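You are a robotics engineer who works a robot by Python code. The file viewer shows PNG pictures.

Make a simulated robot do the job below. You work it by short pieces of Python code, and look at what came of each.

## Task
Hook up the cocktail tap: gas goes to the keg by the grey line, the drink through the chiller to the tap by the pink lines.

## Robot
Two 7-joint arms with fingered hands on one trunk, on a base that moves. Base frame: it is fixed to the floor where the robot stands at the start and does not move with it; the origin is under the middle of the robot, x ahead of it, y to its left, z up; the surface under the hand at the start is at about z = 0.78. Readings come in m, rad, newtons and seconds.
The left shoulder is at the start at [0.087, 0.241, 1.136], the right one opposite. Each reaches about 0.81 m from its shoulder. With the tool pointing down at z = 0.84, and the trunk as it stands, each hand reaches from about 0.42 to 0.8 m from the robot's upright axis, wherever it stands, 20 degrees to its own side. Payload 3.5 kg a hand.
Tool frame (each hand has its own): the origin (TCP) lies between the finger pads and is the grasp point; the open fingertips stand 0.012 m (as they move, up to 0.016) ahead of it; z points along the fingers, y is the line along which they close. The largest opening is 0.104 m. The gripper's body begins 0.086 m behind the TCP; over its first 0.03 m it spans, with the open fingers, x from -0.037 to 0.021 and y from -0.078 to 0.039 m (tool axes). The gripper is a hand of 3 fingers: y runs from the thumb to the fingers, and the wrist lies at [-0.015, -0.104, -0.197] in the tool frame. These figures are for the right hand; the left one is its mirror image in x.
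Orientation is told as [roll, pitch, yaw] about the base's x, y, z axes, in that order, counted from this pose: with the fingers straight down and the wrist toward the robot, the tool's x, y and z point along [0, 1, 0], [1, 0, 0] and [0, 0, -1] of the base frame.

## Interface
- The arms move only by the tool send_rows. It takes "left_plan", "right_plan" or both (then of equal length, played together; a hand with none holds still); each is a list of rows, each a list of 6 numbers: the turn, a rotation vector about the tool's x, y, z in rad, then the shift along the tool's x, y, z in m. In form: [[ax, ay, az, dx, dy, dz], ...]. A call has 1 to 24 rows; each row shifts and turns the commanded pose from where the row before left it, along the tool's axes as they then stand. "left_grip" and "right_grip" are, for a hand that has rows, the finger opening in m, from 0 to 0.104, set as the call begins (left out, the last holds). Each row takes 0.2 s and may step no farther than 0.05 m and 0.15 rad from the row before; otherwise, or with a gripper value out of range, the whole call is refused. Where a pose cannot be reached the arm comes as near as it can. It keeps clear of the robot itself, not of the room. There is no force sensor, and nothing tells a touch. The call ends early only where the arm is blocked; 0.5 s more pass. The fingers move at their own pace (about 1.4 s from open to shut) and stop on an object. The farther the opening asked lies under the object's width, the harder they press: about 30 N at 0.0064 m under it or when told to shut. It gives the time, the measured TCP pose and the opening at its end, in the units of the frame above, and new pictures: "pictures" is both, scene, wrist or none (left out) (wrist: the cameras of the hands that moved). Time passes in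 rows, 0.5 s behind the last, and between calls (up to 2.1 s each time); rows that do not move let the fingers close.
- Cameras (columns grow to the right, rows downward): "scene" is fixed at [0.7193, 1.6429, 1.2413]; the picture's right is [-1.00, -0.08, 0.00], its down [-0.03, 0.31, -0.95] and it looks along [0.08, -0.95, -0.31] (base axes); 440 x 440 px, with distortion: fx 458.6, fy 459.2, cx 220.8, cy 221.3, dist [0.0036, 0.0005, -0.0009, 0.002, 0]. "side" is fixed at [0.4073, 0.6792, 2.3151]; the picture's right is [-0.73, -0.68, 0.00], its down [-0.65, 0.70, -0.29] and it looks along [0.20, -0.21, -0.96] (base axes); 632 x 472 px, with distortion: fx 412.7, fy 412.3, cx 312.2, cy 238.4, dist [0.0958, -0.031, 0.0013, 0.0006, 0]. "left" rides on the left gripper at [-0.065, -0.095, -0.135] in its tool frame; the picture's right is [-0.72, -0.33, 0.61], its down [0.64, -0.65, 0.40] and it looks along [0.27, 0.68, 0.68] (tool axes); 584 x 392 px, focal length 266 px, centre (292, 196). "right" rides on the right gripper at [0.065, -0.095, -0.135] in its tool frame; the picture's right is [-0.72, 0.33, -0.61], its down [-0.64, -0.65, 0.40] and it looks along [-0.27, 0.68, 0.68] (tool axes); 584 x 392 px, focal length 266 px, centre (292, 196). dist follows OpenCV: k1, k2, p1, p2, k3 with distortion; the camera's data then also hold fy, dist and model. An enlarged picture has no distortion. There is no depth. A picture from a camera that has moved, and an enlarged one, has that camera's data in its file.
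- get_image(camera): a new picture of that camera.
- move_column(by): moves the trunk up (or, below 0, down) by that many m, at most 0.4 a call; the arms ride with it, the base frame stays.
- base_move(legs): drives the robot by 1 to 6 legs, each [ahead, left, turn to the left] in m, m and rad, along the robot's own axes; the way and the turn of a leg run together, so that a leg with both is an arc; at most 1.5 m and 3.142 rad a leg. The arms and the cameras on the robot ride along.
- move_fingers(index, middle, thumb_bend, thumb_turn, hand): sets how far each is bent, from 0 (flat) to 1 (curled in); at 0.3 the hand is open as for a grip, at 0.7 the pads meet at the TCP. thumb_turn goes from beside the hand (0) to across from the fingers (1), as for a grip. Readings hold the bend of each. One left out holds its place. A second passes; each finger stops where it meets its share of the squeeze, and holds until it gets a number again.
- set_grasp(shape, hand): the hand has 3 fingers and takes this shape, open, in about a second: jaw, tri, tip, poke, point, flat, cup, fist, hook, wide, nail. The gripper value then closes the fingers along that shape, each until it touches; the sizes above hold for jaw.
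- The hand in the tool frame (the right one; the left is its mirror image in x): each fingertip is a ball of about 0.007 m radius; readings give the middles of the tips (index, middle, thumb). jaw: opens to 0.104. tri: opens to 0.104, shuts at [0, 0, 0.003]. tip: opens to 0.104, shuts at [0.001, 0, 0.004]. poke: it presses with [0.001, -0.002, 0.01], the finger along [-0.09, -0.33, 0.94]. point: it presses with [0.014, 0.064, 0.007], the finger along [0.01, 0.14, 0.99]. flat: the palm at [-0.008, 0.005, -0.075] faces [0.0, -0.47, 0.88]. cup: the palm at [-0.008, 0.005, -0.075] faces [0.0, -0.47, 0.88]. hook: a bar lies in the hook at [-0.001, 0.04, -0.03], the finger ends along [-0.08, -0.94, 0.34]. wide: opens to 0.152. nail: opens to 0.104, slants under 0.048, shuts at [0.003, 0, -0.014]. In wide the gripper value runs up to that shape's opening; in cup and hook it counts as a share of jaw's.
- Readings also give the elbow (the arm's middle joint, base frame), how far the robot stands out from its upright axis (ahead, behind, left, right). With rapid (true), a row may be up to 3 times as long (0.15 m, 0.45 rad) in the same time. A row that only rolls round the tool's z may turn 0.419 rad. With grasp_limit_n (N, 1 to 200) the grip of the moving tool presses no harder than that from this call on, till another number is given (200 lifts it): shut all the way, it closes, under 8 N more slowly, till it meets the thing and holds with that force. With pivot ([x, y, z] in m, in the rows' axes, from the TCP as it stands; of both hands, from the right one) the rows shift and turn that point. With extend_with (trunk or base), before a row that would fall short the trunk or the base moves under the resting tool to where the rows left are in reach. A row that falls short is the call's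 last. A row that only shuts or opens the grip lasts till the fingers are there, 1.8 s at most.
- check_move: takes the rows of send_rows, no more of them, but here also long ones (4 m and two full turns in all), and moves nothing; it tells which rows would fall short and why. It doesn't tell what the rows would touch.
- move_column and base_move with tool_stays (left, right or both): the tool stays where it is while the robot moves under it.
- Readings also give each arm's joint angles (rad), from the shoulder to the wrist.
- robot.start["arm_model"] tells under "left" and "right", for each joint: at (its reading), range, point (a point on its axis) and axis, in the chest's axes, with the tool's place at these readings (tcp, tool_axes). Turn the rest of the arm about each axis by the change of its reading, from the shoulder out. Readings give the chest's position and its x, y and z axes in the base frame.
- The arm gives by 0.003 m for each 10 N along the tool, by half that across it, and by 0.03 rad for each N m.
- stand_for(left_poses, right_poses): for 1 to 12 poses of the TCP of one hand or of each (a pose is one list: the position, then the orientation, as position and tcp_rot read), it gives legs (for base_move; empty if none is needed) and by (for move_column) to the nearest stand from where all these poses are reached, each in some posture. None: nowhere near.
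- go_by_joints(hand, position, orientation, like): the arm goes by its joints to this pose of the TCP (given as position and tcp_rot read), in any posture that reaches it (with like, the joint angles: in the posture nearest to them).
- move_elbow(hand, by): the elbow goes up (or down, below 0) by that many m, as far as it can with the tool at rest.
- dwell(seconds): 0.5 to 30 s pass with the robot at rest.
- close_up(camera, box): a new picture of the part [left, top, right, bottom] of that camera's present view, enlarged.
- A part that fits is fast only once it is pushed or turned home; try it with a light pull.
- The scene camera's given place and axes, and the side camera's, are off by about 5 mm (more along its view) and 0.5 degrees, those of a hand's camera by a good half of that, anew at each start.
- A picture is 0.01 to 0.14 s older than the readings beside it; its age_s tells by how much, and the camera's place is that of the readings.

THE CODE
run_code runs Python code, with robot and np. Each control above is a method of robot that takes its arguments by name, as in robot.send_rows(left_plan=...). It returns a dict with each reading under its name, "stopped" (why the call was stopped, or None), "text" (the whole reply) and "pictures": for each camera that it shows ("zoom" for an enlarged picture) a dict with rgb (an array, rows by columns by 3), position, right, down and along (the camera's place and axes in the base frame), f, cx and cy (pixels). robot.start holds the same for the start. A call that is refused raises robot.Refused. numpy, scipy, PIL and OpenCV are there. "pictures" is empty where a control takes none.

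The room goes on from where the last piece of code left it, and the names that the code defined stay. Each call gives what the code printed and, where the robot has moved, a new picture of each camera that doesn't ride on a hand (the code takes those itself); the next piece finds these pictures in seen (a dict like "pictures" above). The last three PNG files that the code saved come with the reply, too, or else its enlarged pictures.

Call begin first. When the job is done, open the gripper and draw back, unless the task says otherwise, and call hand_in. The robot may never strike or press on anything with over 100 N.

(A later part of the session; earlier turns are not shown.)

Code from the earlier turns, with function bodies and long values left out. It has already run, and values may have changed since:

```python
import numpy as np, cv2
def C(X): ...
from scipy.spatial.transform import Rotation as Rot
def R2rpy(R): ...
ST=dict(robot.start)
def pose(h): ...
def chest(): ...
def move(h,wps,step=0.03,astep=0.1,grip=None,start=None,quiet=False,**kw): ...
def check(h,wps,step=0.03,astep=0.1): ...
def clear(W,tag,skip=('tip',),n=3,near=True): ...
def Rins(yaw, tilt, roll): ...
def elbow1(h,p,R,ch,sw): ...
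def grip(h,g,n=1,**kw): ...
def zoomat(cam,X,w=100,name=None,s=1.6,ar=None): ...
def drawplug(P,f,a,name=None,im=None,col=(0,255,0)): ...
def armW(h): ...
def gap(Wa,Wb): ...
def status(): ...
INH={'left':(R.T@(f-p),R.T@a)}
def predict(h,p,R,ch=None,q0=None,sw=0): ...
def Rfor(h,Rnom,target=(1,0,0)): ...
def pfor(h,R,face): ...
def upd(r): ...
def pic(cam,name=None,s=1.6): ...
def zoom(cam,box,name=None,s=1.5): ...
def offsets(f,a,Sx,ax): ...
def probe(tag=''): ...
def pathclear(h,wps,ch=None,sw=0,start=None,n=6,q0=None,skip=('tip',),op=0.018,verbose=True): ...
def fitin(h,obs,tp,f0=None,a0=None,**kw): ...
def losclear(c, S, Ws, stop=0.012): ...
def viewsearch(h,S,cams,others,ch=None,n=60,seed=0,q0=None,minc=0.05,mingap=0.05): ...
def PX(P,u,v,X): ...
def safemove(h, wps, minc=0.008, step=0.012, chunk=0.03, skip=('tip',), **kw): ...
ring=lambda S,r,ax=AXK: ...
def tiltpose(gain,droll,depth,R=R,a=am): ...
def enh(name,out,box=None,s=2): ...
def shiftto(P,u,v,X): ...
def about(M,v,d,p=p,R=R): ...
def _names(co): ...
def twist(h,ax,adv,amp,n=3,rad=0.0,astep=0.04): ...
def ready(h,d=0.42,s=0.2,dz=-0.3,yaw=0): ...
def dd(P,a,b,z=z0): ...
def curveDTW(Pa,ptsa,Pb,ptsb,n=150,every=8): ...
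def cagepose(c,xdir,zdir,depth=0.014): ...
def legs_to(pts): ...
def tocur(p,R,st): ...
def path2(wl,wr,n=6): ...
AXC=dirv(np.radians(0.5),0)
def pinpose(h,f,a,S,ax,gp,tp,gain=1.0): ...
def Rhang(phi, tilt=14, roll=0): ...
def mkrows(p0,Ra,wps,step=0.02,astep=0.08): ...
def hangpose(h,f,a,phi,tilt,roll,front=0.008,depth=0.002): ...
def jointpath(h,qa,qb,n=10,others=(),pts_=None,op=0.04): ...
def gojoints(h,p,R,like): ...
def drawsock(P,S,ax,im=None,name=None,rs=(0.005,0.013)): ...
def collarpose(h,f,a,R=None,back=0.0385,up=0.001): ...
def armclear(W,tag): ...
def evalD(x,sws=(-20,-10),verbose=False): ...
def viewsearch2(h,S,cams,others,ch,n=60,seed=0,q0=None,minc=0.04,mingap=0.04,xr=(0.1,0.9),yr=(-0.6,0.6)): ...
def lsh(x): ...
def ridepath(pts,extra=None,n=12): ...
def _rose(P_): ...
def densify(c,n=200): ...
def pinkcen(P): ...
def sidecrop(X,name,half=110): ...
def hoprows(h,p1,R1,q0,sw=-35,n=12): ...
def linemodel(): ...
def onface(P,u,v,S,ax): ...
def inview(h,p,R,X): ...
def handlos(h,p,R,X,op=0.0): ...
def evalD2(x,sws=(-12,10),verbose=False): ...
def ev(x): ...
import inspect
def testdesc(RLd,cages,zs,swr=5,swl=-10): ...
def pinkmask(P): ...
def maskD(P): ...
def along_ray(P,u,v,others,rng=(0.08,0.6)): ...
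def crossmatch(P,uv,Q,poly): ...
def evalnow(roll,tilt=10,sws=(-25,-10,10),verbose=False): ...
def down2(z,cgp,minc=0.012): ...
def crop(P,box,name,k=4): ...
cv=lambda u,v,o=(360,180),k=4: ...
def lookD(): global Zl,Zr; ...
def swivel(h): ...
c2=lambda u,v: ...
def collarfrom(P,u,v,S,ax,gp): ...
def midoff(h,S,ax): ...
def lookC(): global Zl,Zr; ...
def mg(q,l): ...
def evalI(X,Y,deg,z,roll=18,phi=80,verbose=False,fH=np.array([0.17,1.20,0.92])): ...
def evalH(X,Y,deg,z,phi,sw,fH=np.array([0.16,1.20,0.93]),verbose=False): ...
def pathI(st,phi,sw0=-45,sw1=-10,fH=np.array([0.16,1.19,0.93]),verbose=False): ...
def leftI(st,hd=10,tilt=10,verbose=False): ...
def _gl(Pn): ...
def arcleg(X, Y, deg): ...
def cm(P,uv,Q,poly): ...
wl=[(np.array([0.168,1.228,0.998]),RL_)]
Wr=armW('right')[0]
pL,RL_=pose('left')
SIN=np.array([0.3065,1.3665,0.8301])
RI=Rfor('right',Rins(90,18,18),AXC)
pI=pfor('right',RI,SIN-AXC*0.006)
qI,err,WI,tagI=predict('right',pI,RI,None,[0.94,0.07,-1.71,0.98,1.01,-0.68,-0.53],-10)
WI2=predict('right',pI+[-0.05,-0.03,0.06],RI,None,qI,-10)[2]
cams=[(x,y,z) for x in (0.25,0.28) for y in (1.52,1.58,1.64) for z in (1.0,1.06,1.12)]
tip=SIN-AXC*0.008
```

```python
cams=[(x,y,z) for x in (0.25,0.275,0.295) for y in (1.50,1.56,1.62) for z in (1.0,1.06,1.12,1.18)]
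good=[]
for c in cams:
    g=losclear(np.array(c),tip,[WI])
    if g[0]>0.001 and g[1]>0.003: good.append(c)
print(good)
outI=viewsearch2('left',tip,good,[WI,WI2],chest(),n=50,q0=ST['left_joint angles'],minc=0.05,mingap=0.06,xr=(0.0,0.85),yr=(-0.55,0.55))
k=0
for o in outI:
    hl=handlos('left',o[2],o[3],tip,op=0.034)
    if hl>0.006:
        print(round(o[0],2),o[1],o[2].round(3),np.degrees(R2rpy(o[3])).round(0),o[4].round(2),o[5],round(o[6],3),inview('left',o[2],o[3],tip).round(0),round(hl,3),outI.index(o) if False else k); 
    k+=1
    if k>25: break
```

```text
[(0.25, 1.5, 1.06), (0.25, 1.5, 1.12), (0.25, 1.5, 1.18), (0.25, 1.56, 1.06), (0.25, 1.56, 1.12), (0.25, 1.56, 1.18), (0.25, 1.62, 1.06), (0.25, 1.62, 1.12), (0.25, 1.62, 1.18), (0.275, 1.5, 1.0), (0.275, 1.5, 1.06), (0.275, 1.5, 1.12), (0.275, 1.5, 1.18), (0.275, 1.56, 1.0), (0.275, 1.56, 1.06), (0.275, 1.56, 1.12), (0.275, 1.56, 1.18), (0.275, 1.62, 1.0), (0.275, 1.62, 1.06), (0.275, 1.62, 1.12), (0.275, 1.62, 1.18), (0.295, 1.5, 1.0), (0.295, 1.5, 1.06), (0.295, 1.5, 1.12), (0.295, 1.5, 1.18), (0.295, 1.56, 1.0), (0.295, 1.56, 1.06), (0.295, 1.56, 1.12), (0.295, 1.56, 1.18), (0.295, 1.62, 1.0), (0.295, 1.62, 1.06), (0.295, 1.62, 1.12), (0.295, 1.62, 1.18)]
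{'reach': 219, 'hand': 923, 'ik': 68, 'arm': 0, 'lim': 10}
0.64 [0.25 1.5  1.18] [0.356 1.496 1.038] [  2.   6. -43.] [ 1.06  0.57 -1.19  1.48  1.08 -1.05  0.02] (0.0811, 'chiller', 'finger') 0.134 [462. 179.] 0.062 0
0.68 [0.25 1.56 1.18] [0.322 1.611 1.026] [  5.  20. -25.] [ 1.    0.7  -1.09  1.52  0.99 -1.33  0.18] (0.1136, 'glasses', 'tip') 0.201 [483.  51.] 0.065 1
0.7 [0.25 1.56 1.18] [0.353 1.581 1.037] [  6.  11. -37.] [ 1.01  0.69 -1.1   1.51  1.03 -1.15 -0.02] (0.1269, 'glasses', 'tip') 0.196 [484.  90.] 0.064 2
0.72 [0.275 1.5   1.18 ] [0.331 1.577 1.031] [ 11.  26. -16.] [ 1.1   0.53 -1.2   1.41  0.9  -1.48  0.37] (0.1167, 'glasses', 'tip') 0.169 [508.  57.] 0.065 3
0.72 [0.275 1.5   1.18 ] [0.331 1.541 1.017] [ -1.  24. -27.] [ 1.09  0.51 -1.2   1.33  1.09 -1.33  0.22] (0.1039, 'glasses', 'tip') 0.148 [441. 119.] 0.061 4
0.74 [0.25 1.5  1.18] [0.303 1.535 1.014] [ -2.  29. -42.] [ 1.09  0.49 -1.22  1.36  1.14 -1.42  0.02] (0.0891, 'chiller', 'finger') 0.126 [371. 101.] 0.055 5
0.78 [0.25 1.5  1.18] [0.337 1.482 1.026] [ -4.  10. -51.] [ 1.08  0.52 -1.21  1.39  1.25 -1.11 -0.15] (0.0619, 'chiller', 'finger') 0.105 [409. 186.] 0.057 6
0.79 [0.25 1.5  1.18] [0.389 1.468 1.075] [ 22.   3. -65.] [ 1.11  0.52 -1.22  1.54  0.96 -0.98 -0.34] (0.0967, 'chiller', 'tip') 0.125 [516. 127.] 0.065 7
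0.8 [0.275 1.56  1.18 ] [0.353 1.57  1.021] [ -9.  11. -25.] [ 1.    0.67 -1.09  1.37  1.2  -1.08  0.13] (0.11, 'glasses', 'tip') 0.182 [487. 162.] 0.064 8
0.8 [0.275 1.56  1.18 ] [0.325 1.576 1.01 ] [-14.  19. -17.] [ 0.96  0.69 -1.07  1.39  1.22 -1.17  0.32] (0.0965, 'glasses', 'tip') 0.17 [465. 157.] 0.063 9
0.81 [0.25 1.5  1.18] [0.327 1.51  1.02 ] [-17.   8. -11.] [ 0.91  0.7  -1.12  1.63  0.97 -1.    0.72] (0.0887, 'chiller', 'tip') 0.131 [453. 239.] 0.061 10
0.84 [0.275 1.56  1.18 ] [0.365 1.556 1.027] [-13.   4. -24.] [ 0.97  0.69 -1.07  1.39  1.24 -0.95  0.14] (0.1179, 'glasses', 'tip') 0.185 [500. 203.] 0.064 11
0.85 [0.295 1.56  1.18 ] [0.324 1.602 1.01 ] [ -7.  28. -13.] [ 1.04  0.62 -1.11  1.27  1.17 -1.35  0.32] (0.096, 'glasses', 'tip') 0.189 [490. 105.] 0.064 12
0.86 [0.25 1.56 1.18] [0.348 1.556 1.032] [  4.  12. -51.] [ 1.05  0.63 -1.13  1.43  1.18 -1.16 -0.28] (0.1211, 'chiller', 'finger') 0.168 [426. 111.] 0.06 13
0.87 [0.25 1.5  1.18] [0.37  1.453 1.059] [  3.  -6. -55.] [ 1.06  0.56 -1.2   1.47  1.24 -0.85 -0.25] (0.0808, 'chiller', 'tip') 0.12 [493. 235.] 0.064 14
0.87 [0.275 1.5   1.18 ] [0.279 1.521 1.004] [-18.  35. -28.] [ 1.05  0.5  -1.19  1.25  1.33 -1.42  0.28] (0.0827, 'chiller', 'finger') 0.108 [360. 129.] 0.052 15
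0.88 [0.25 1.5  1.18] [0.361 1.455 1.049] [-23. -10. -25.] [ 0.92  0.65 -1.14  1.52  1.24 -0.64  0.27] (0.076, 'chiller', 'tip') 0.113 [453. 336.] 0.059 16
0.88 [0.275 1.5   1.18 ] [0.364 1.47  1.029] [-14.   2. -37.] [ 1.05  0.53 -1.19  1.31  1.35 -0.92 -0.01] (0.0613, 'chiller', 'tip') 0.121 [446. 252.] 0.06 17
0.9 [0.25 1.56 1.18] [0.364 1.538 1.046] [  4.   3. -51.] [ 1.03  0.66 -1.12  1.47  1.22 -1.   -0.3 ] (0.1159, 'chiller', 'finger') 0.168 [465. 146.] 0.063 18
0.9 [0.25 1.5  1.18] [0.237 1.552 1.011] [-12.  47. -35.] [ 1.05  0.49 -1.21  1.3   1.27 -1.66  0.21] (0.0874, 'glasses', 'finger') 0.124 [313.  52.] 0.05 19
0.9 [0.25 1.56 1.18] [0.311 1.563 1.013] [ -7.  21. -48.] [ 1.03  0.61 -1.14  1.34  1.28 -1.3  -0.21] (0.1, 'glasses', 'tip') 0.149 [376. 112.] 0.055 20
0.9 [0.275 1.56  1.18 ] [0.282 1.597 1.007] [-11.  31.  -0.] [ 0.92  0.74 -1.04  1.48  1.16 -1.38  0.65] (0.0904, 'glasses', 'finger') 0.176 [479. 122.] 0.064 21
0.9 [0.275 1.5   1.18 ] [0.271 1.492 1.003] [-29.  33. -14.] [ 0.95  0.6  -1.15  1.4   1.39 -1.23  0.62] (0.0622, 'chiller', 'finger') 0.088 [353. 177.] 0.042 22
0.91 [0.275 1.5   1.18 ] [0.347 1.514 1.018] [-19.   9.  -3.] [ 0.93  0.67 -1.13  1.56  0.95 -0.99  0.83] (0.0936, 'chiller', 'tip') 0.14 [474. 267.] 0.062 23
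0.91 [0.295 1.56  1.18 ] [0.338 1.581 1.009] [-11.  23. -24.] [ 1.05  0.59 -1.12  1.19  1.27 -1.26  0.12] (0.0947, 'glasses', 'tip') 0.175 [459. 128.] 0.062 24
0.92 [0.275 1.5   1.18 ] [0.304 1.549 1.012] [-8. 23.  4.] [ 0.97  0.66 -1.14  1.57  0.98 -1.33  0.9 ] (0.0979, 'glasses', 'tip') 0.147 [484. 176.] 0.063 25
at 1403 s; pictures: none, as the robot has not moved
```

```python
sel=[o for o in outI if o[1][2]<1.13 and o[1][1]>1.55 and o[1][0]<0.28 and o[5][0]>0.075 and handlos('left',o[2],o[3],tip,op=0.034)>0.01]
for k,o in enumerate(sel[:14]): print(k,round(o[0],2),o[1],o[2].round(3),np.degrees(R2rpy(o[3])).round(0),o[4].round(2),o[5],round(o[6],3),inview('left',o[2],o[3],tip).round(0))
```

```text
0 1.5 [0.25 1.62 1.12] [0.377 1.564 1.009] [ 10.  -6. -63.] [ 0.9   0.69 -1.04  1.33  1.48 -0.81 -0.88] (0.103, 'glasses', 'tip') 0.178 [460. 109.]
1 1.65 [0.25 1.62 1.12] [0.193 1.501 1.001] [-84.  65. -12.] [ 0.4   0.81 -0.77  1.53  1.86 -1.07  1.08] (0.077, 'glasses', 'finger') 0.087 [321. 127.]
2 1.69 [0.25 1.62 1.12] [0.142 1.573 0.987] [-2. 72. 54.] [ 0.49  0.87 -0.76  1.59  1.54 -1.54  1.36] (0.0966, 'glasses', 'finger') 0.168 [498.  54.]
3 1.74 [0.275 1.62  1.12 ] [0.384 1.558 0.995] [ -9. -10. -50.] [ 0.95  0.6  -1.06  1.03  1.79 -0.86 -0.89] (0.0877, 'glasses', 'tip') 0.174 [481. 172.]
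4 1.76 [0.275 1.56  1.12 ] [0.178 1.481 0.994] [-10.  77.  58.] [ 0.62  0.78 -0.97  1.61  1.62 -1.28  1.63] (0.0832, 'glasses', 'finger') 0.075 [398.  90.]
5 1.79 [0.25 1.56 1.12] [0.153 1.521 0.977] [ 3. 64. 66.] [ 0.58  0.83 -0.94  1.74  1.39 -1.42  1.71] (0.0947, 'glasses', 'finger') 0.117 [485.  89.]
6 1.8 [0.25 1.62 1.12] [0.373 1.541 1.019] [ -0. -17. -59.] [ 0.88  0.69 -1.02  1.25  1.83 -0.77 -1.03] (0.1094, 'glasses', 'tip') 0.17 [486. 187.]
7 1.85 [0.275 1.62  1.12 ] [0.387 1.554 0.999] [-38. -13. -16.] [ 0.78  0.65 -0.97  1.05  2.11 -0.63 -0.61] (0.091, 'glasses', 'tip') 0.174 [510. 328.]
8 1.85 [0.275 1.62  1.12 ] [0.364 1.542 0.988] [  4.   1. -80.] [ 1.03  0.52 -1.14  1.03  1.65 -1.08 -1.21] (0.0807, 'glasses', 'tip') 0.139 [379. 136.]
9 1.89 [0.275 1.62  1.12 ] [0.392 1.525 1.027] [ 27.   2. -92.] [ 0.99  0.62 -1.12  1.32  1.52 -0.87 -1.4 ] (0.0919, 'chiller', 'finger') 0.147 [411.  91.]
10 1.89 [0.275 1.62  1.12 ] [0.377 1.523 1.012] [  27.   13. -102.] [ 1.    0.59 -1.15  1.35  1.39 -0.99 -1.48] (0.0791, 'chiller', 'finger') 0.126 [348. 104.]
11 1.91 [0.25 1.56 1.12] [0.364 1.428 1.087] [  54.    4. -107.] [ 0.92  0.67 -1.17  1.71  1.29 -0.57 -1.49] (0.1011, 'chiller', 'tip') 0.069 [507.  59.]
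12 1.93 [0.25 1.62 1.12] [0.371 1.541 1.017] [-25. -22. -34.] [ 0.78  0.69 -0.97  1.17  2.11 -0.69 -0.89] (0.1062, 'glasses', 'tip') 0.17 [502. 284.]
13 1.93 [0.25 1.62 1.12] [0.161 1.565 0.977] [ 4. 64. 76.] [ 0.42  0.9  -0.73  1.75  1.39 -1.41  1.74] (0.0979, 'glasses', 'finger') 0.155 [511. 150.]
at 1403 s; pictures: none, as the robot has not moved
```

```python
o=sel[0]; pO,RO=o[2],o[3]
scp=C(np.array([0.7193,1.6429,1.2413])); print(scp)
for sw in (-20,0,15):
    q,err,W,tag=predict('left',pO,RO,None,None,sw); print(sw,q.round(2),round(err,4),clear(W,tag,skip=(),n=2),(np.linalg.norm(W[:,:3]-scp,axis=1)-W[:,3]).min().round(3))
wl=[(np.array([0.24,1.48,1.11]),RO),(pO,RO)]
oo=pathclear('left',wl,sw=swivel('left')[1],skip=()); t=check('left',wl)
if 'every row' in t and min(x[0][0] for x in oo)>0.05: move('left',wl,step=0.025,astep=0.08)
status(); print(C(np.array(ST['left_elbow'])))
pic('left','a.png'); Zl=zoomat('left',SIN,100,'b.png',1.5)
```

```text
[-0.0205  1.7933  1.2413]
-20 [ 0.9   0.69 -1.04  1.33  1.48 -0.81 -0.88] 0.0 [(0.103, 'glasses', 'tip'), (0.1212, 'chiller', 'finger')] 0.018
0 [ 1.17  0.76 -1.5   1.33  1.76 -0.59 -0.89] 0.0 [(0.103, 'glasses', 'tip'), (0.1212, 'chiller', 'finger')] 0.026
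15 [ 1.38  0.74 -1.86  1.33  2.06 -0.43 -1.01] 0.0 [(0.103, 'glasses', 'tip'), (0.1212, 'chiller', 'finger')] 0.054
[0.24 1.48 1.11] (0.1461, 'chiller', 'tip') ikerr 0.0 q [ 0.72  0.82 -0.84  2.17  1.02 -1.12 -0.14]
[0.377 1.564 1.009] (0.103, 'glasses', 'tip') ikerr 0.0 q [ 0.81  0.65 -0.88  1.33  1.38 -0.9  -0.89]
every row is in reach
left fingertips at the last pose, as now bent (base frame): [[0.984, 1.247, 1.008], [1.001, 1.248, 1.011], [0.987, 1.297, 1.005]]
left at [0.3763 1.5658 1.0115] err mm [ 0.3 -1.5 -2.6] rot err 0.28 open 0.0341 q [ 0.97  0.72 -1.15  1.34  1.54 -0.76 -0.86]
L [(0.111, 'glasses', 'finger'), (0.1235, 'chiller', 'finger')] R [(0.1074, 'tapbase', 'finger'), (0.1275, 'chiller', 'finger')] arms gap 0.371
[0.0462 1.7753 1.2452]
at 1407 s; pictures: scene, side, a.png, b.png
```

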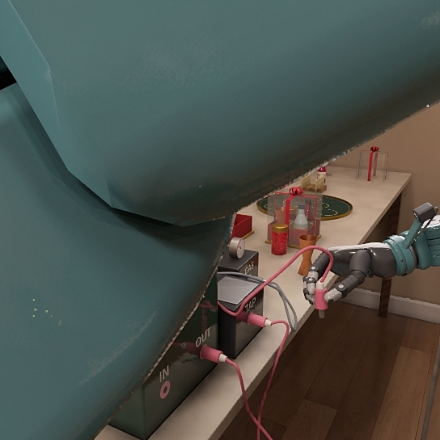

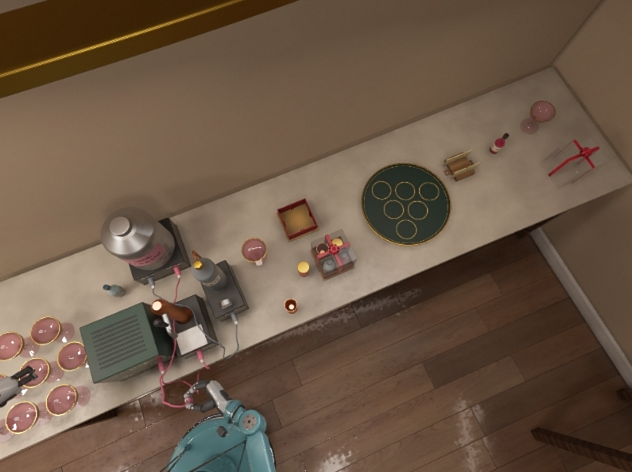

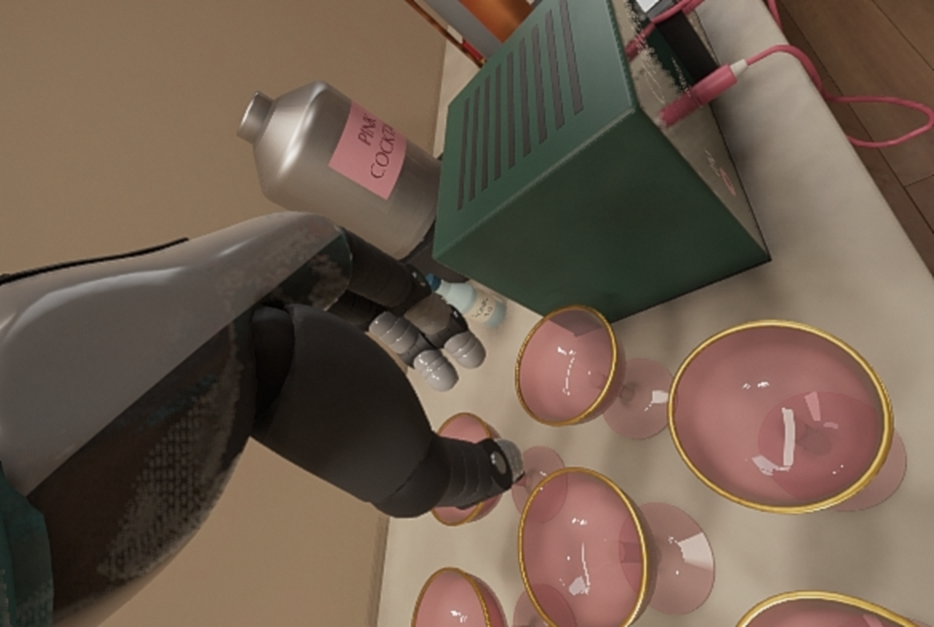

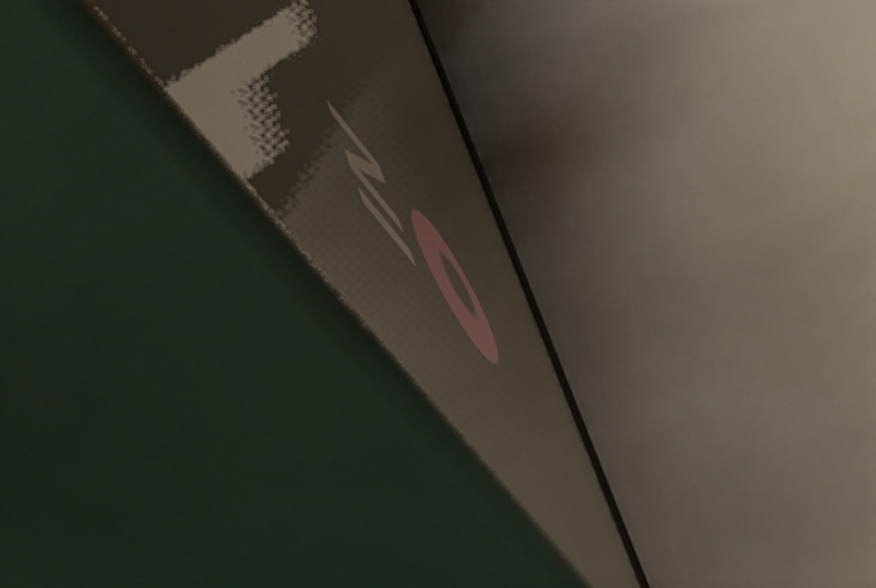

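```python
for sw in (-14,-8,0,8,16,24,32):
    q,err,W,tag=predict('left',*pose('left'),None,None,sw); print(sw,(np.linalg.norm(W[:,:3]-scp,axis=1)-W[:,3]).min().round(3),elbow1('left',*pose('left'),chest(),sw)[0].round(3),q[5].round(2))
r=upd(robot.move_elbow(hand='left',by=0.12)); print(r['stopped'],swivel('left'),C(np.array(ST['left_elbow']))); status()
```

```text
-14 0.018 [0.051 1.775 1.248] -0.75
-8 0.018 [0.056 1.78  1.263] -0.68
0 0.026 [0.064 1.782 1.283] -0.6
8 0.04 [0.072 1.782 1.303] -0.51
16 0.057 [0.081 1.779 1.323] -0.43
24 0.076 [0.09  1.773 1.342] -0.35
32 0.096 [0.099 1.765 1.36 ] -0.3
None (np.float64(0.003449146707503052), 34) [0.1011 1.7572 1.3608]
L [(0.1097, 'glasses', 'finger'), (0.1224, 'chiller', 'finger')] R [(0.1066, 'tapbase', 'finger'), (0.1269, 'chiller', 'finger')] arms gap 0.371
at 1409 s; pictures: scene, side
```

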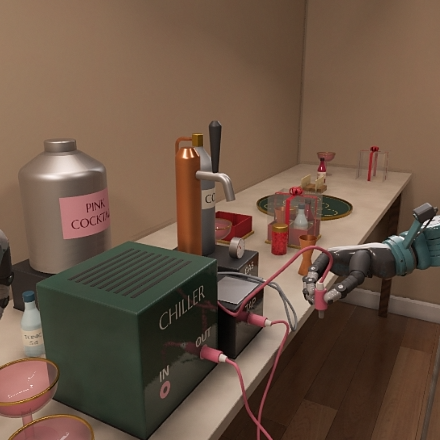

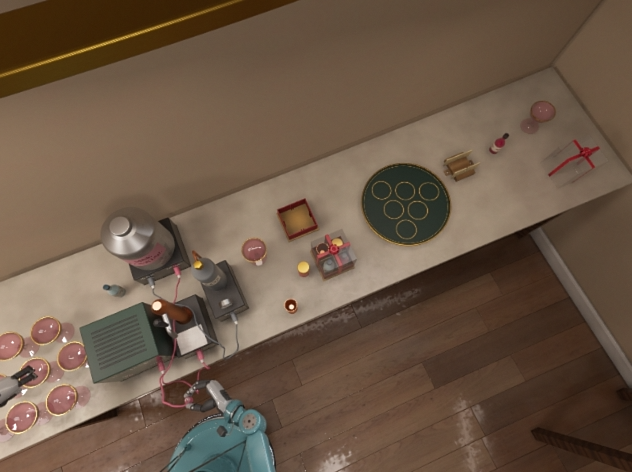

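```python
pG,RG=pose('right')
Rz_=lambda d: Rot.from_euler('z',d,degrees=True).as_matrix()
Ra=Rot.from_rotvec(np.radians(-35)*np.array([np.cos(np.radians(5)),np.sin(np.radians(5)),0])).as_matrix()@Rz_(10)@RG
Rb=Rz_(-45)@Rfor('right',Rins(90,18,0),(np.cos(0.3),0,-np.sin(0.3)))
Rc_=Rz_(-20)@RI
wr=[(np.array([0.165,1.165,0.955]),Ra),(np.array([0.18,1.16,0.985]),Rb),(np.array([0.19,1.19,0.995]),Rc_),(np.array([0.20,1.26,0.99]),RI),(np.array([0.22,1.34,0.94]),RI),(np.array([0.25,1.362,0.87]),RI)]
anc=np.array([0.40,1.175,0.885])
for p_,R_ in wr:
    col=p_+R_@(INH['right'][0]-0.04*INH['right'][1]); print(p_,(R_@INH['right'][1]).round(2),np.linalg.norm(col-anc).round(3))
oo=pathclear('right',wr,sw=-25,skip=()); t=check('right',wr)
```

```text
[0.165 1.165 0.955] [-0.06 -0.57 -0.82] 0.251
[0.18  1.16  0.985] [ 0.68 -0.68 -0.3 ] 0.257
[0.19  1.19  0.995] [ 0.94 -0.33  0.  ] 0.255
[0.2  1.26 0.99] [1.   0.01 0.  ] 0.256
[0.22 1.34 0.94] [1.   0.01 0.  ] 0.263
[0.25  1.362 0.87 ] [1.   0.01 0.  ] 0.251
[0.165 1.165 0.955] (0.1032, 'handle', 'finger') ikerr 0.0 q [-0.41  0.78 -0.29  2.14  0.46 -0.54  0.95]
[0.18  1.16  0.985] (0.0841, 'handle', 'finger') ikerr 0.0 q [ 0.04  0.92 -0.54  2.23  0.68 -0.96  0.08]
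[0.19  1.19  0.995] (0.0903, 'chiller', 'finger') ikerr 0.0 q [ 0.59  0.81 -1.09  2.22  0.61 -1.33 -0.15]
[0.2  1.26 0.99] (0.0872, 'chiller', 'tip') ikerr 0.0 q [ 0.77  0.65 -1.27  2.07  0.74 -1.26 -0.4 ]
[0.22 1.34 0.94] (0.0661, 'chiller', 'tip') ikerr 0.0 q [ 0.86  0.38 -1.45  1.74  0.69 -1.13 -0.33]
[0.25  1.362 0.87 ] (0.0361, 'chiller', 'tip') ikerr 0.0 q [ 0.82  0.22 -1.49  1.35  0.7  -0.91 -0.46]
every row is in reach
right fingertips at the last pose, as now bent (base frame): [[0.788, 1.147, 0.863], [0.804, 1.142, 0.868], [0.784, 1.121, 0.875]]
at 1409 s; pictures: scene, side
```

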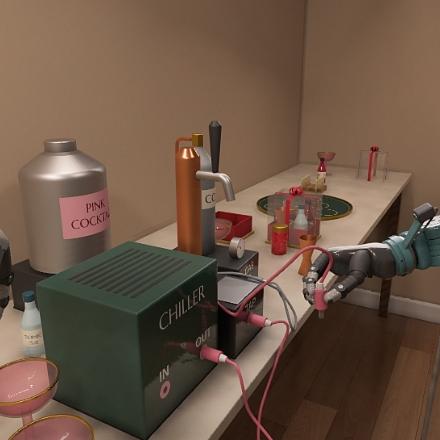

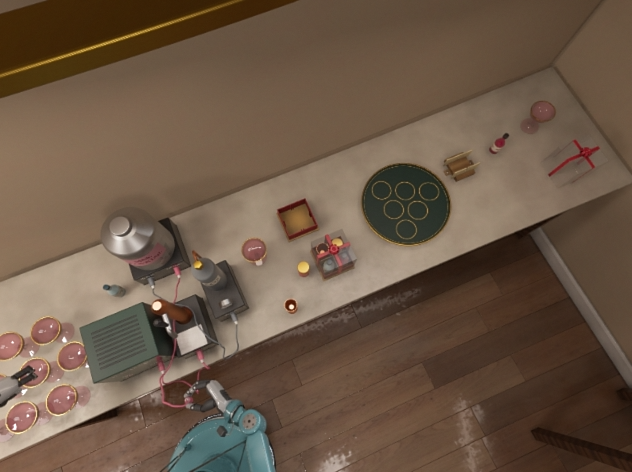

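```python
def lookT():
    zoom('right',[225,200,405,330],'a.png',1.5); pic('right','b.png'); zoom('scene',[160,140,400,380],'c.png',1.6); print(ST['right_opening']); status()
move('right',wr[:2],step=0.008,astep=0.06); lookT()
```

```text
right at [0.1827 1.1591 0.9854] err mm [-2.7  0.9 -0.4] rot err 0.37 open 0.0122 q [-0.09  0.73 -0.31  2.23  0.7  -1.11 -0.13]
0.0122
L [(0.1101, 'glasses', 'finger'), (0.1223, 'chiller', 'finger')] R [(0.0872, 'handle', 'finger'), (0.0956, 'chiller', 'finger')] arms gap 0.357
at 1416 s; pictures: scene, side, a.png, b.png, c.png
```

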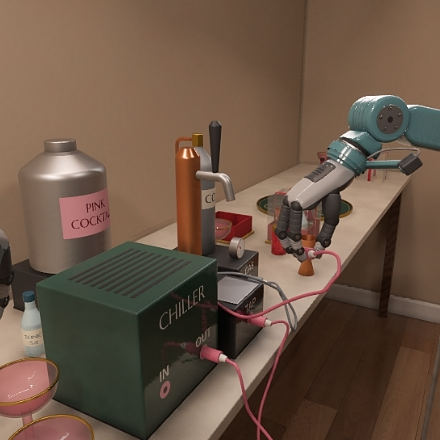

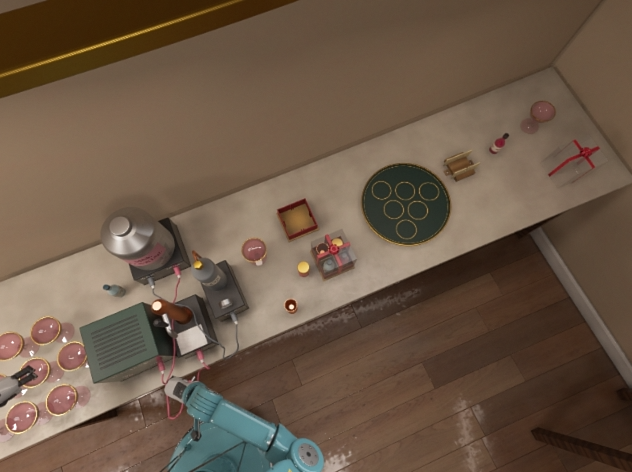

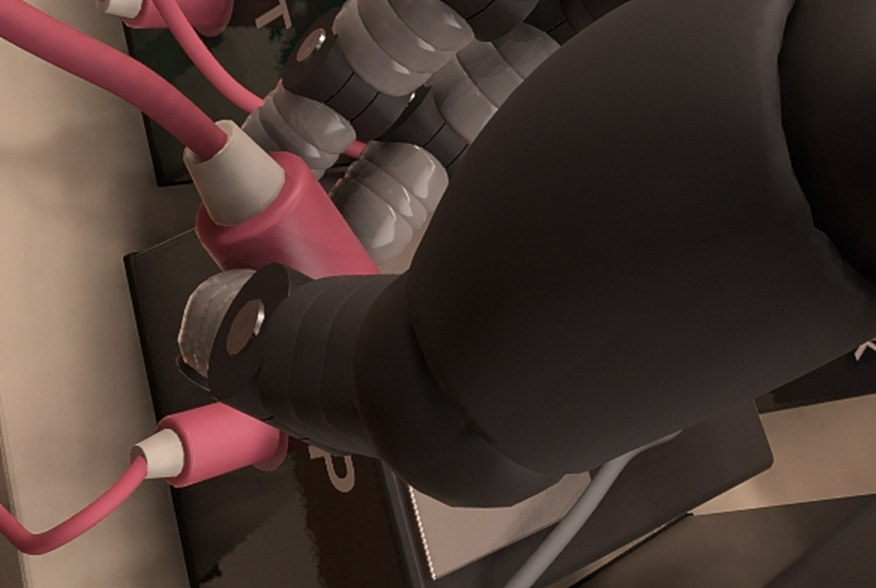

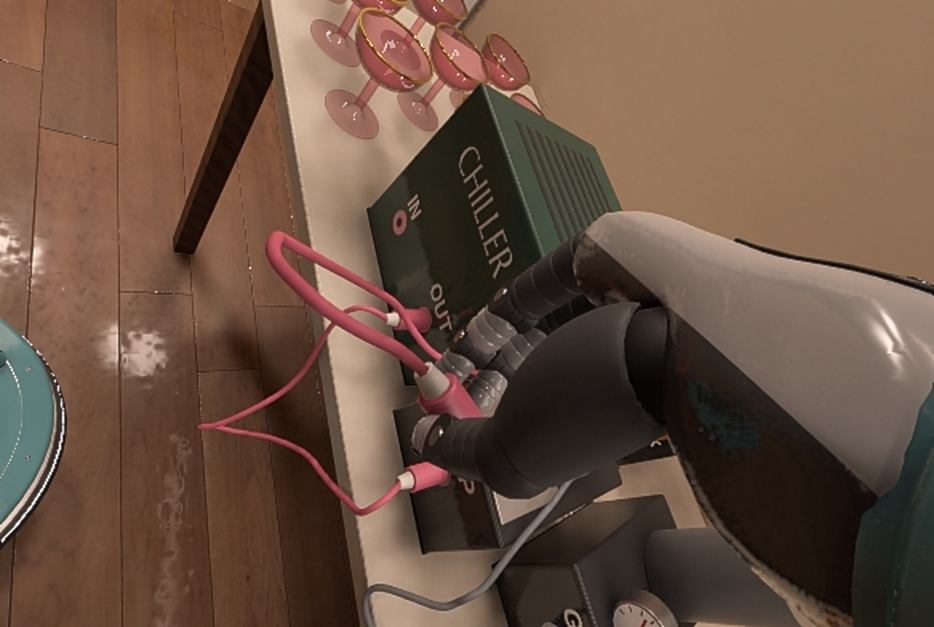

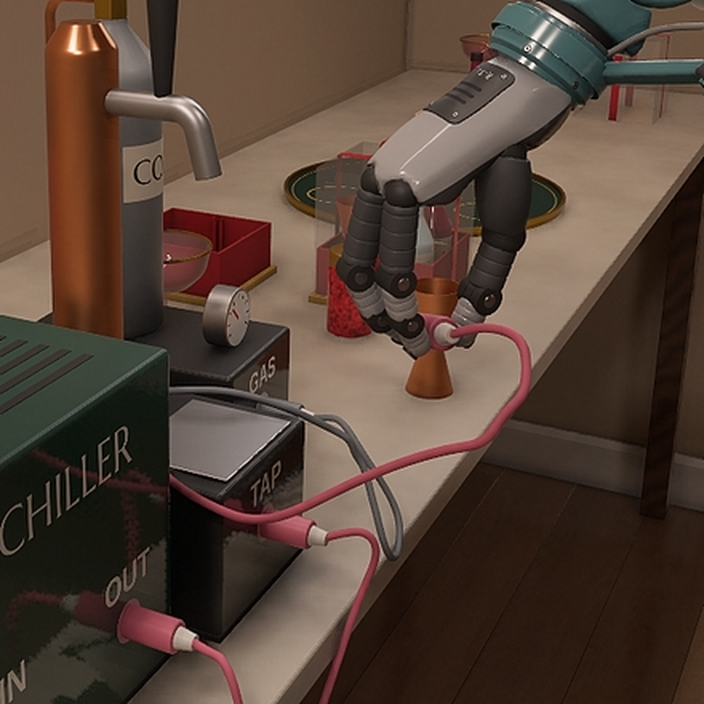

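```python
move('right',wr[2:4],step=0.008,astep=0.06); lookT()
```

```text
right at [0.199  1.2587 0.9921] err mm [ 1.   1.3 -2.1] rot err 0.12 open 0.0122 q [ 0.44  0.5  -0.87  2.09  0.63 -1.48 -0.67]
0.0122
L [(0.1101, 'glasses', 'finger'), (0.1223, 'chiller', 'finger')] R [(0.0898, 'chiller', 'finger'), (0.1404, 'handle', 'thumb')] arms gap 0.258
at 1421 s; pictures: scene, side, a.png, b.png, c.png
```

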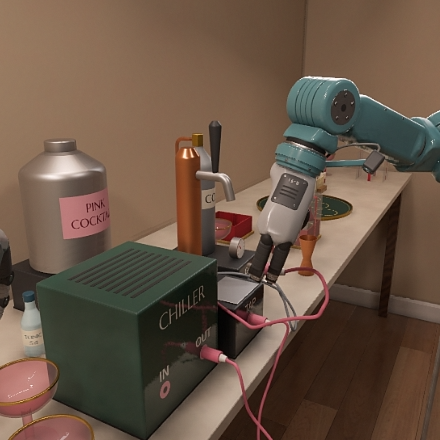

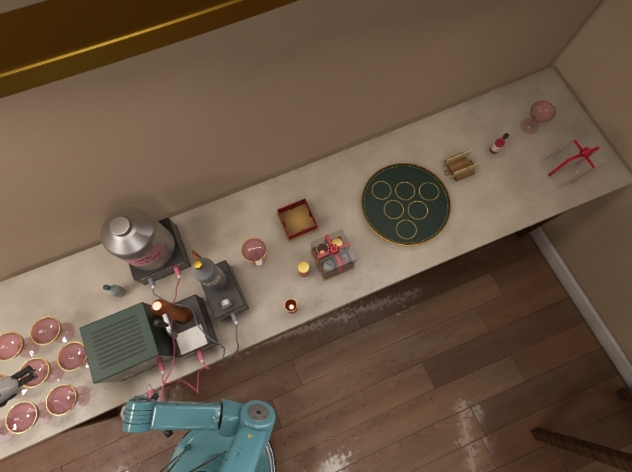

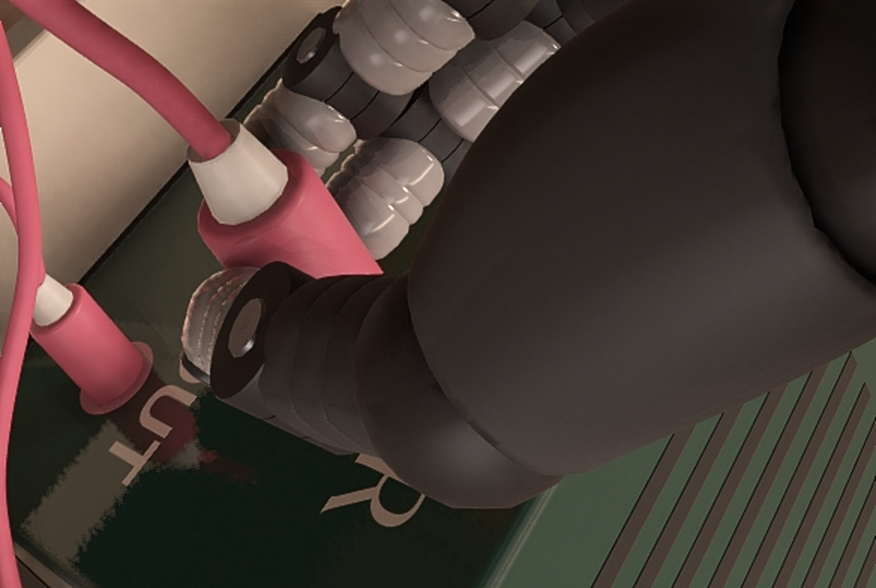

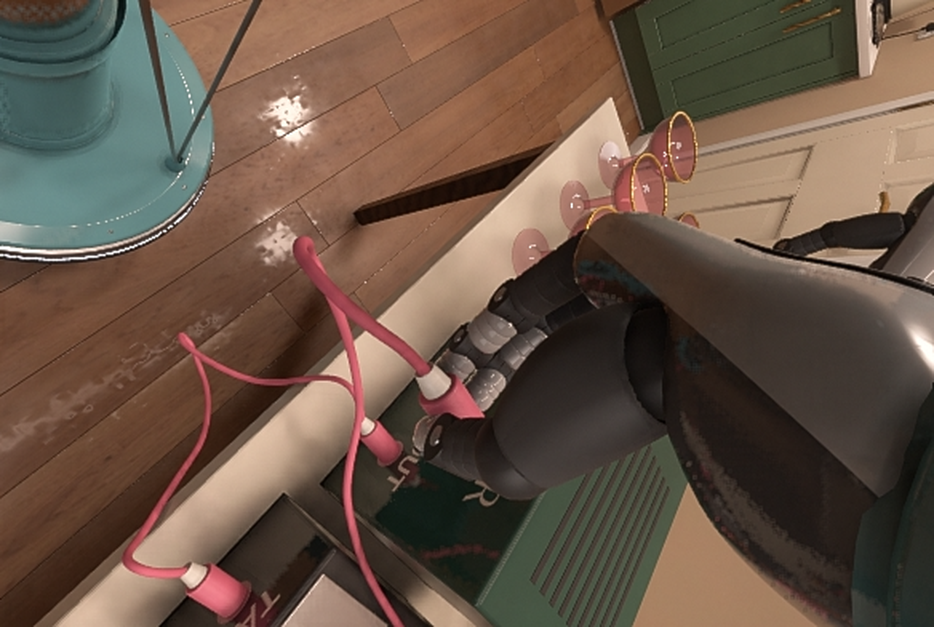

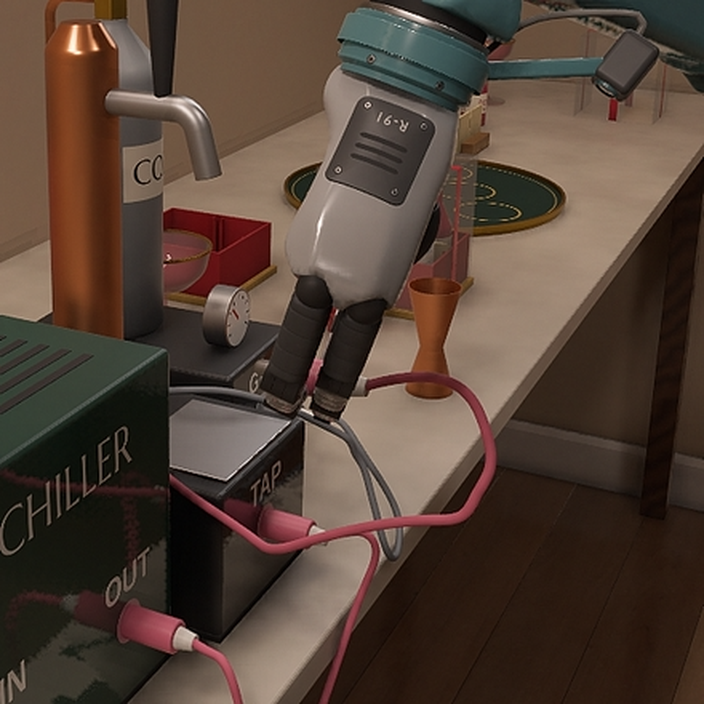

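```python
move('right',wr[4:6],step=0.008,astep=0.06); tp=pose('right'); f=tp[0]+tp[1]@INH['right'][0]; a=tp[1]@INH['right'][1]
Zr=zoom('right',[225,200,405,330],'a.png',1.5); pic('right','b.png'); Zl=zoomat('left',f+[0.005,0,-0.01],130,'c.png',1.5); status(); print(swivel('right'))
```

```text
right at [0.2496 1.363  0.8699] err mm [ 0.4 -1.   0.1] rot err 0.09 open 0.0118 q [ 0.52  0.12 -1.02  1.35  0.48 -1.1  -0.79]
L [(0.1101, 'glasses', 'finger'), (0.1223, 'chiller', 'finger')] R [(0.0374, 'chiller', 'finger'), (0.0741, 'counter', 'finger')] arms gap 0.184
(np.float64(0.0007907642381040422), -56)
at 1426 s; pictures: scene, side, a.png, b.png, c.png
```

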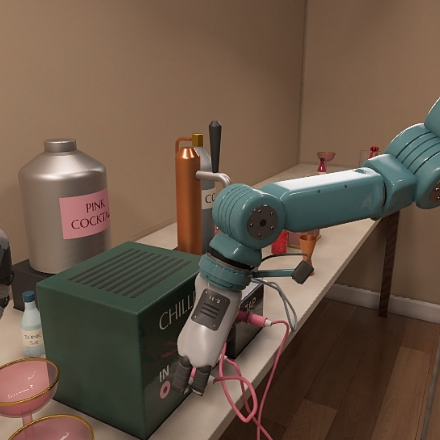

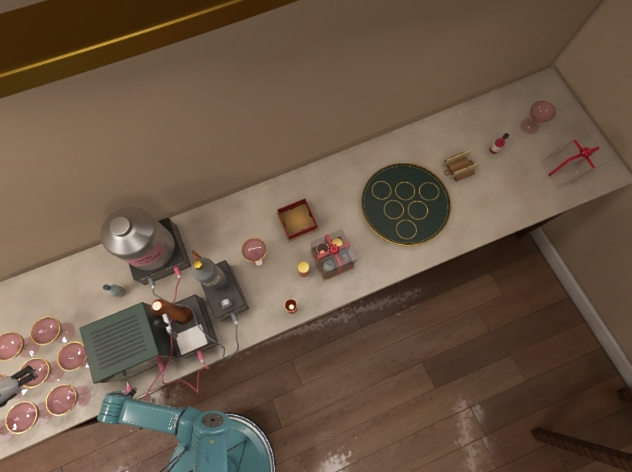

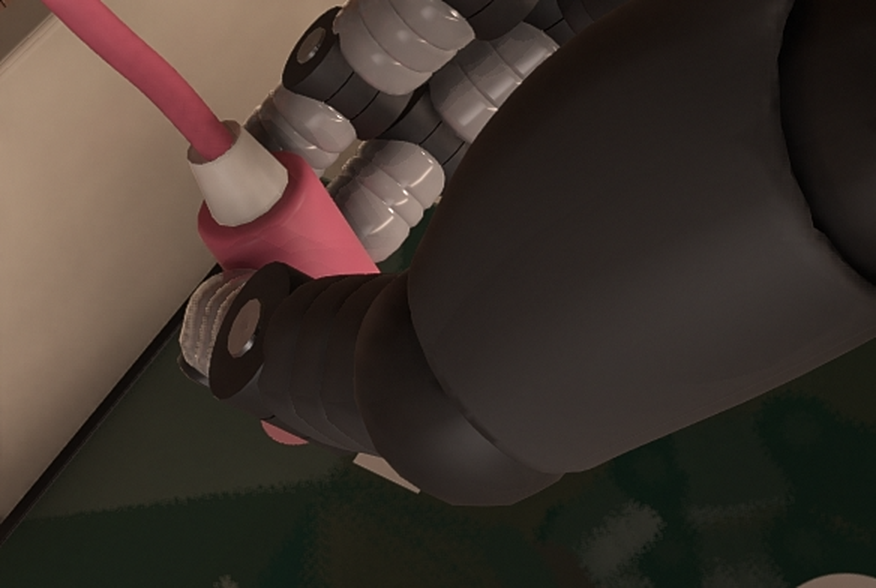

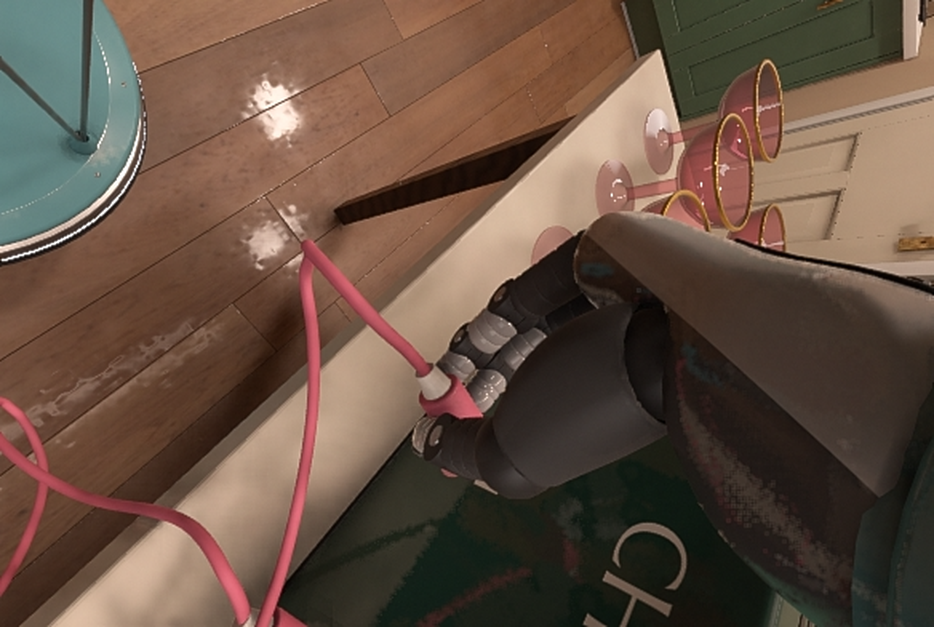

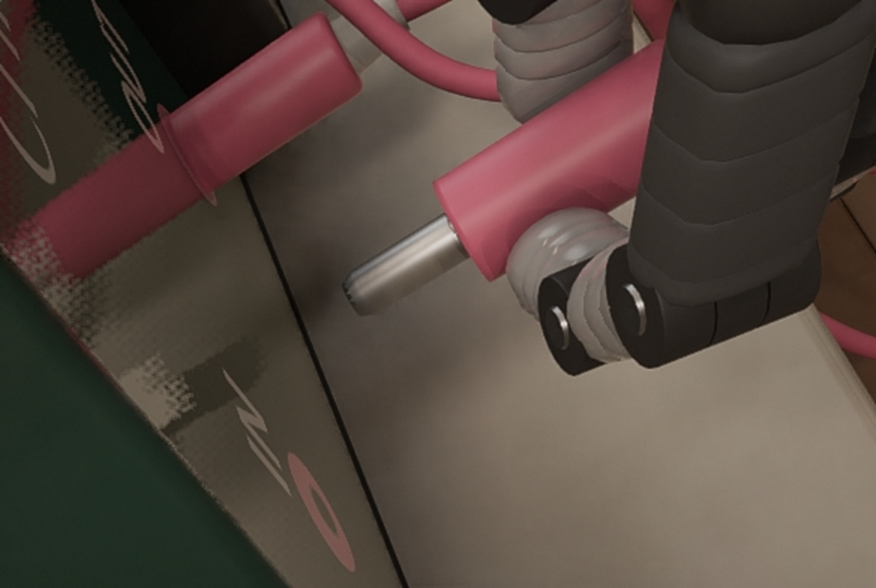

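```python
Zl2=shiftto(Zl,321.5,512.5,SIN)
obs=[(Zl2,'p',356,270),(Zl2,'p',440,217),(Zl2,'p',375,313),(Zl2,'p',465,260),(Zl2,'b',445,175),(Zl2,'b',650,48),(Zl2,'fc',433,184),(Zl2,'fc',489,281),(Zl2,'b',503,275),
     (Zr,-0.040,215,141),(Zr,'b',314,171),(Zr,'b',379,271),(Zr,'b',200,239),(Zr,'b',218,266)]
f,a=fitin('right',obs,tp,f,a); offsets(f,a,SIN,AXC); print('tilt',np.degrees(np.arcsin(INH['right'][1][2])))
im=drawplug(Zr,f,a); drawsock(Zr,SIN,AXC,im,'a.png',rs=(0.0045,0.012)); im=drawplug(Zl2,f,a); drawsock(Zl2,SIN,AXC,im,'b.png',rs=(0.0045,0.012))
p1,R1=pinpose('right',f,a,SIN,AXC,0.007,tp); print(p1,np.degrees(R2rpy(R1)))
for d in (0,0.017):
    for sw in (-56,-30):
        q,err,W,tag=predict('right',p1+AXC*d,R1,None,None,sw); print(d,sw,q.round(2),round(err,4),clear(W,tag,skip=('tip',),n=3),clear(W,tag,skip=('tip','finger','thumb'),n=2))
```

```text
face [0.2706 1.3604 0.8662] axis [ 0.9999 -0.0066 -0.016 ] heading -0.4 elev -0.9 rms mm 0.19 shift []
in hand (array([-0.0184, -0.0022,  0.0109]), array([-0.9391, -0.0482,  0.3401]))
right along [-25.7955 -10.7484 -19.2761] above axis [-3.0961  3.516   1.8141] radial [12.5532 13.0875 15.08  ]
gap mm 19.5 lateral mm [ 0.1 -6.  35.8] angle deg [ 0.  -0.9  0.9]
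tilt 19.88471734258775
[0.2619 1.3685 0.8335] [-19.0088  18.0326  93.405 ]
0 -56 [ 0.53  0.05 -1.01  1.13  0.48 -0.95 -0.88] 0.0 [(0.0254, 'chiller', 'finger'), (0.0375, 'counter', 'finger'), (0.0798, 'glasses', 'finger')] [(0.0393, 'chiller', 'flange'), (0.0864, 'glasses', 'palm')]
0 -30 [ 0.75  0.13 -1.42  1.13  0.69 -0.81 -0.61] 0.0 [(0.0254, 'chiller', 'finger'), (0.0375, 'counter', 'finger'), (0.0798, 'glasses', 'finger')] [(0.0393, 'chiller', 'flange'), (0.0864, 'glasses', 'palm')]
0.017 -56 [ 0.57  0.02 -0.99  1.04  0.52 -0.93 -0.94] 0.0 [(0.0084, 'chiller', 'finger'), (0.0375, 'counter', 'finger'), (0.0727, 'glasses', 'finger')] [(0.0229, 'chiller', 'flange'), (0.0792, 'glasses', 'palm')]
0.017 -30 [ 0.77  0.1  -1.4   1.04  0.75 -0.79 -0.69] 0.0 [(0.0084, 'chiller', 'finger'), (0.0375, 'counter', 'finger'), (0.0727, 'glasses', 'finger')] [(0.0229, 'chiller', 'flange'), (0.0792, 'glasses', 'palm')]
at 1426 s; pictures: a.png, b.png
```

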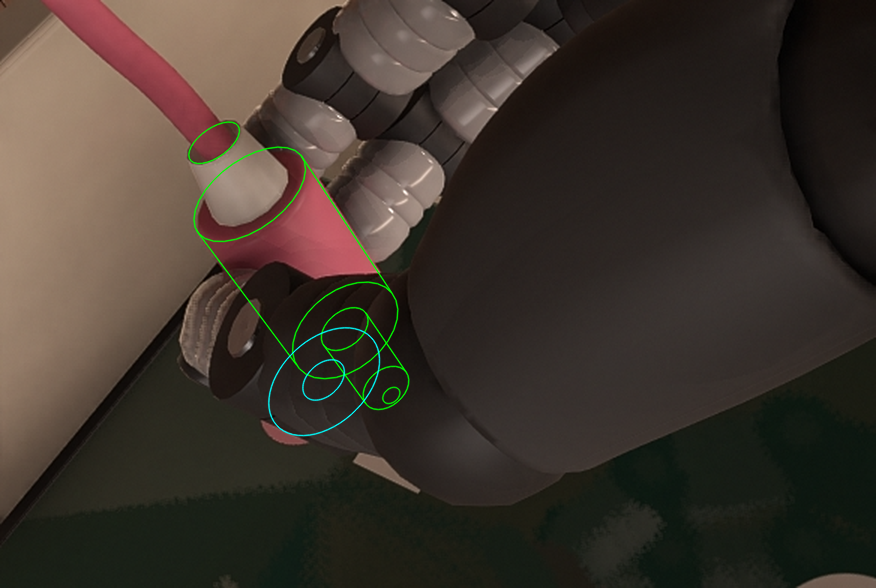

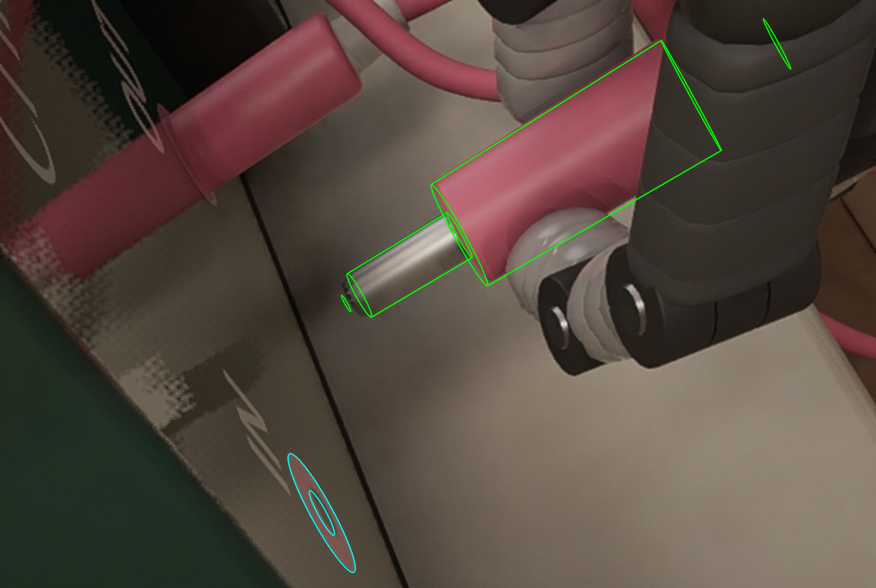

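```python
move('right',[(p1+[-0.006,-0.002,0.015],R1),(p1,R1)],step=0.005,astep=0.03); tp=pose('right'); f=tp[0]+tp[1]@INH['right'][0]; a=tp[1]@INH['right'][1]; offsets(f,a,SIN,AXC)
Zr=zoom('right',[225,200,405,330],None,1.5); Zk=zoom('right',[240,270,380,364],'b.png',1.5); Zl=zoomat('left',SIN-AXC*0.015,100,'c.png',1.5); status()
im=drawplug(Zr,f,a); drawsock(Zr,SIN,AXC,im,'a.png',rs=(0.0045,0.012));
```

```text
right at [0.2618 1.3674 0.8316] err mm [0.1 1.1 1.9] rot err 0.22 open 0.0118 q [ 0.54  0.06 -1.03  1.14  0.49 -0.95 -0.87]
gap mm 7.1 lateral mm [ 0.  -1.1 -1.8] angle deg [-0.   0.1 -0.1]
L [(0.1101, 'glasses', 'finger'), (0.1223, 'chiller', 'finger')] R [(0.0256, 'chiller', 'finger'), (0.0357, 'counter', 'finger')] arms gap 0.194
at 1428 s; pictures: scene, side, b.png, c.png, a.png
```

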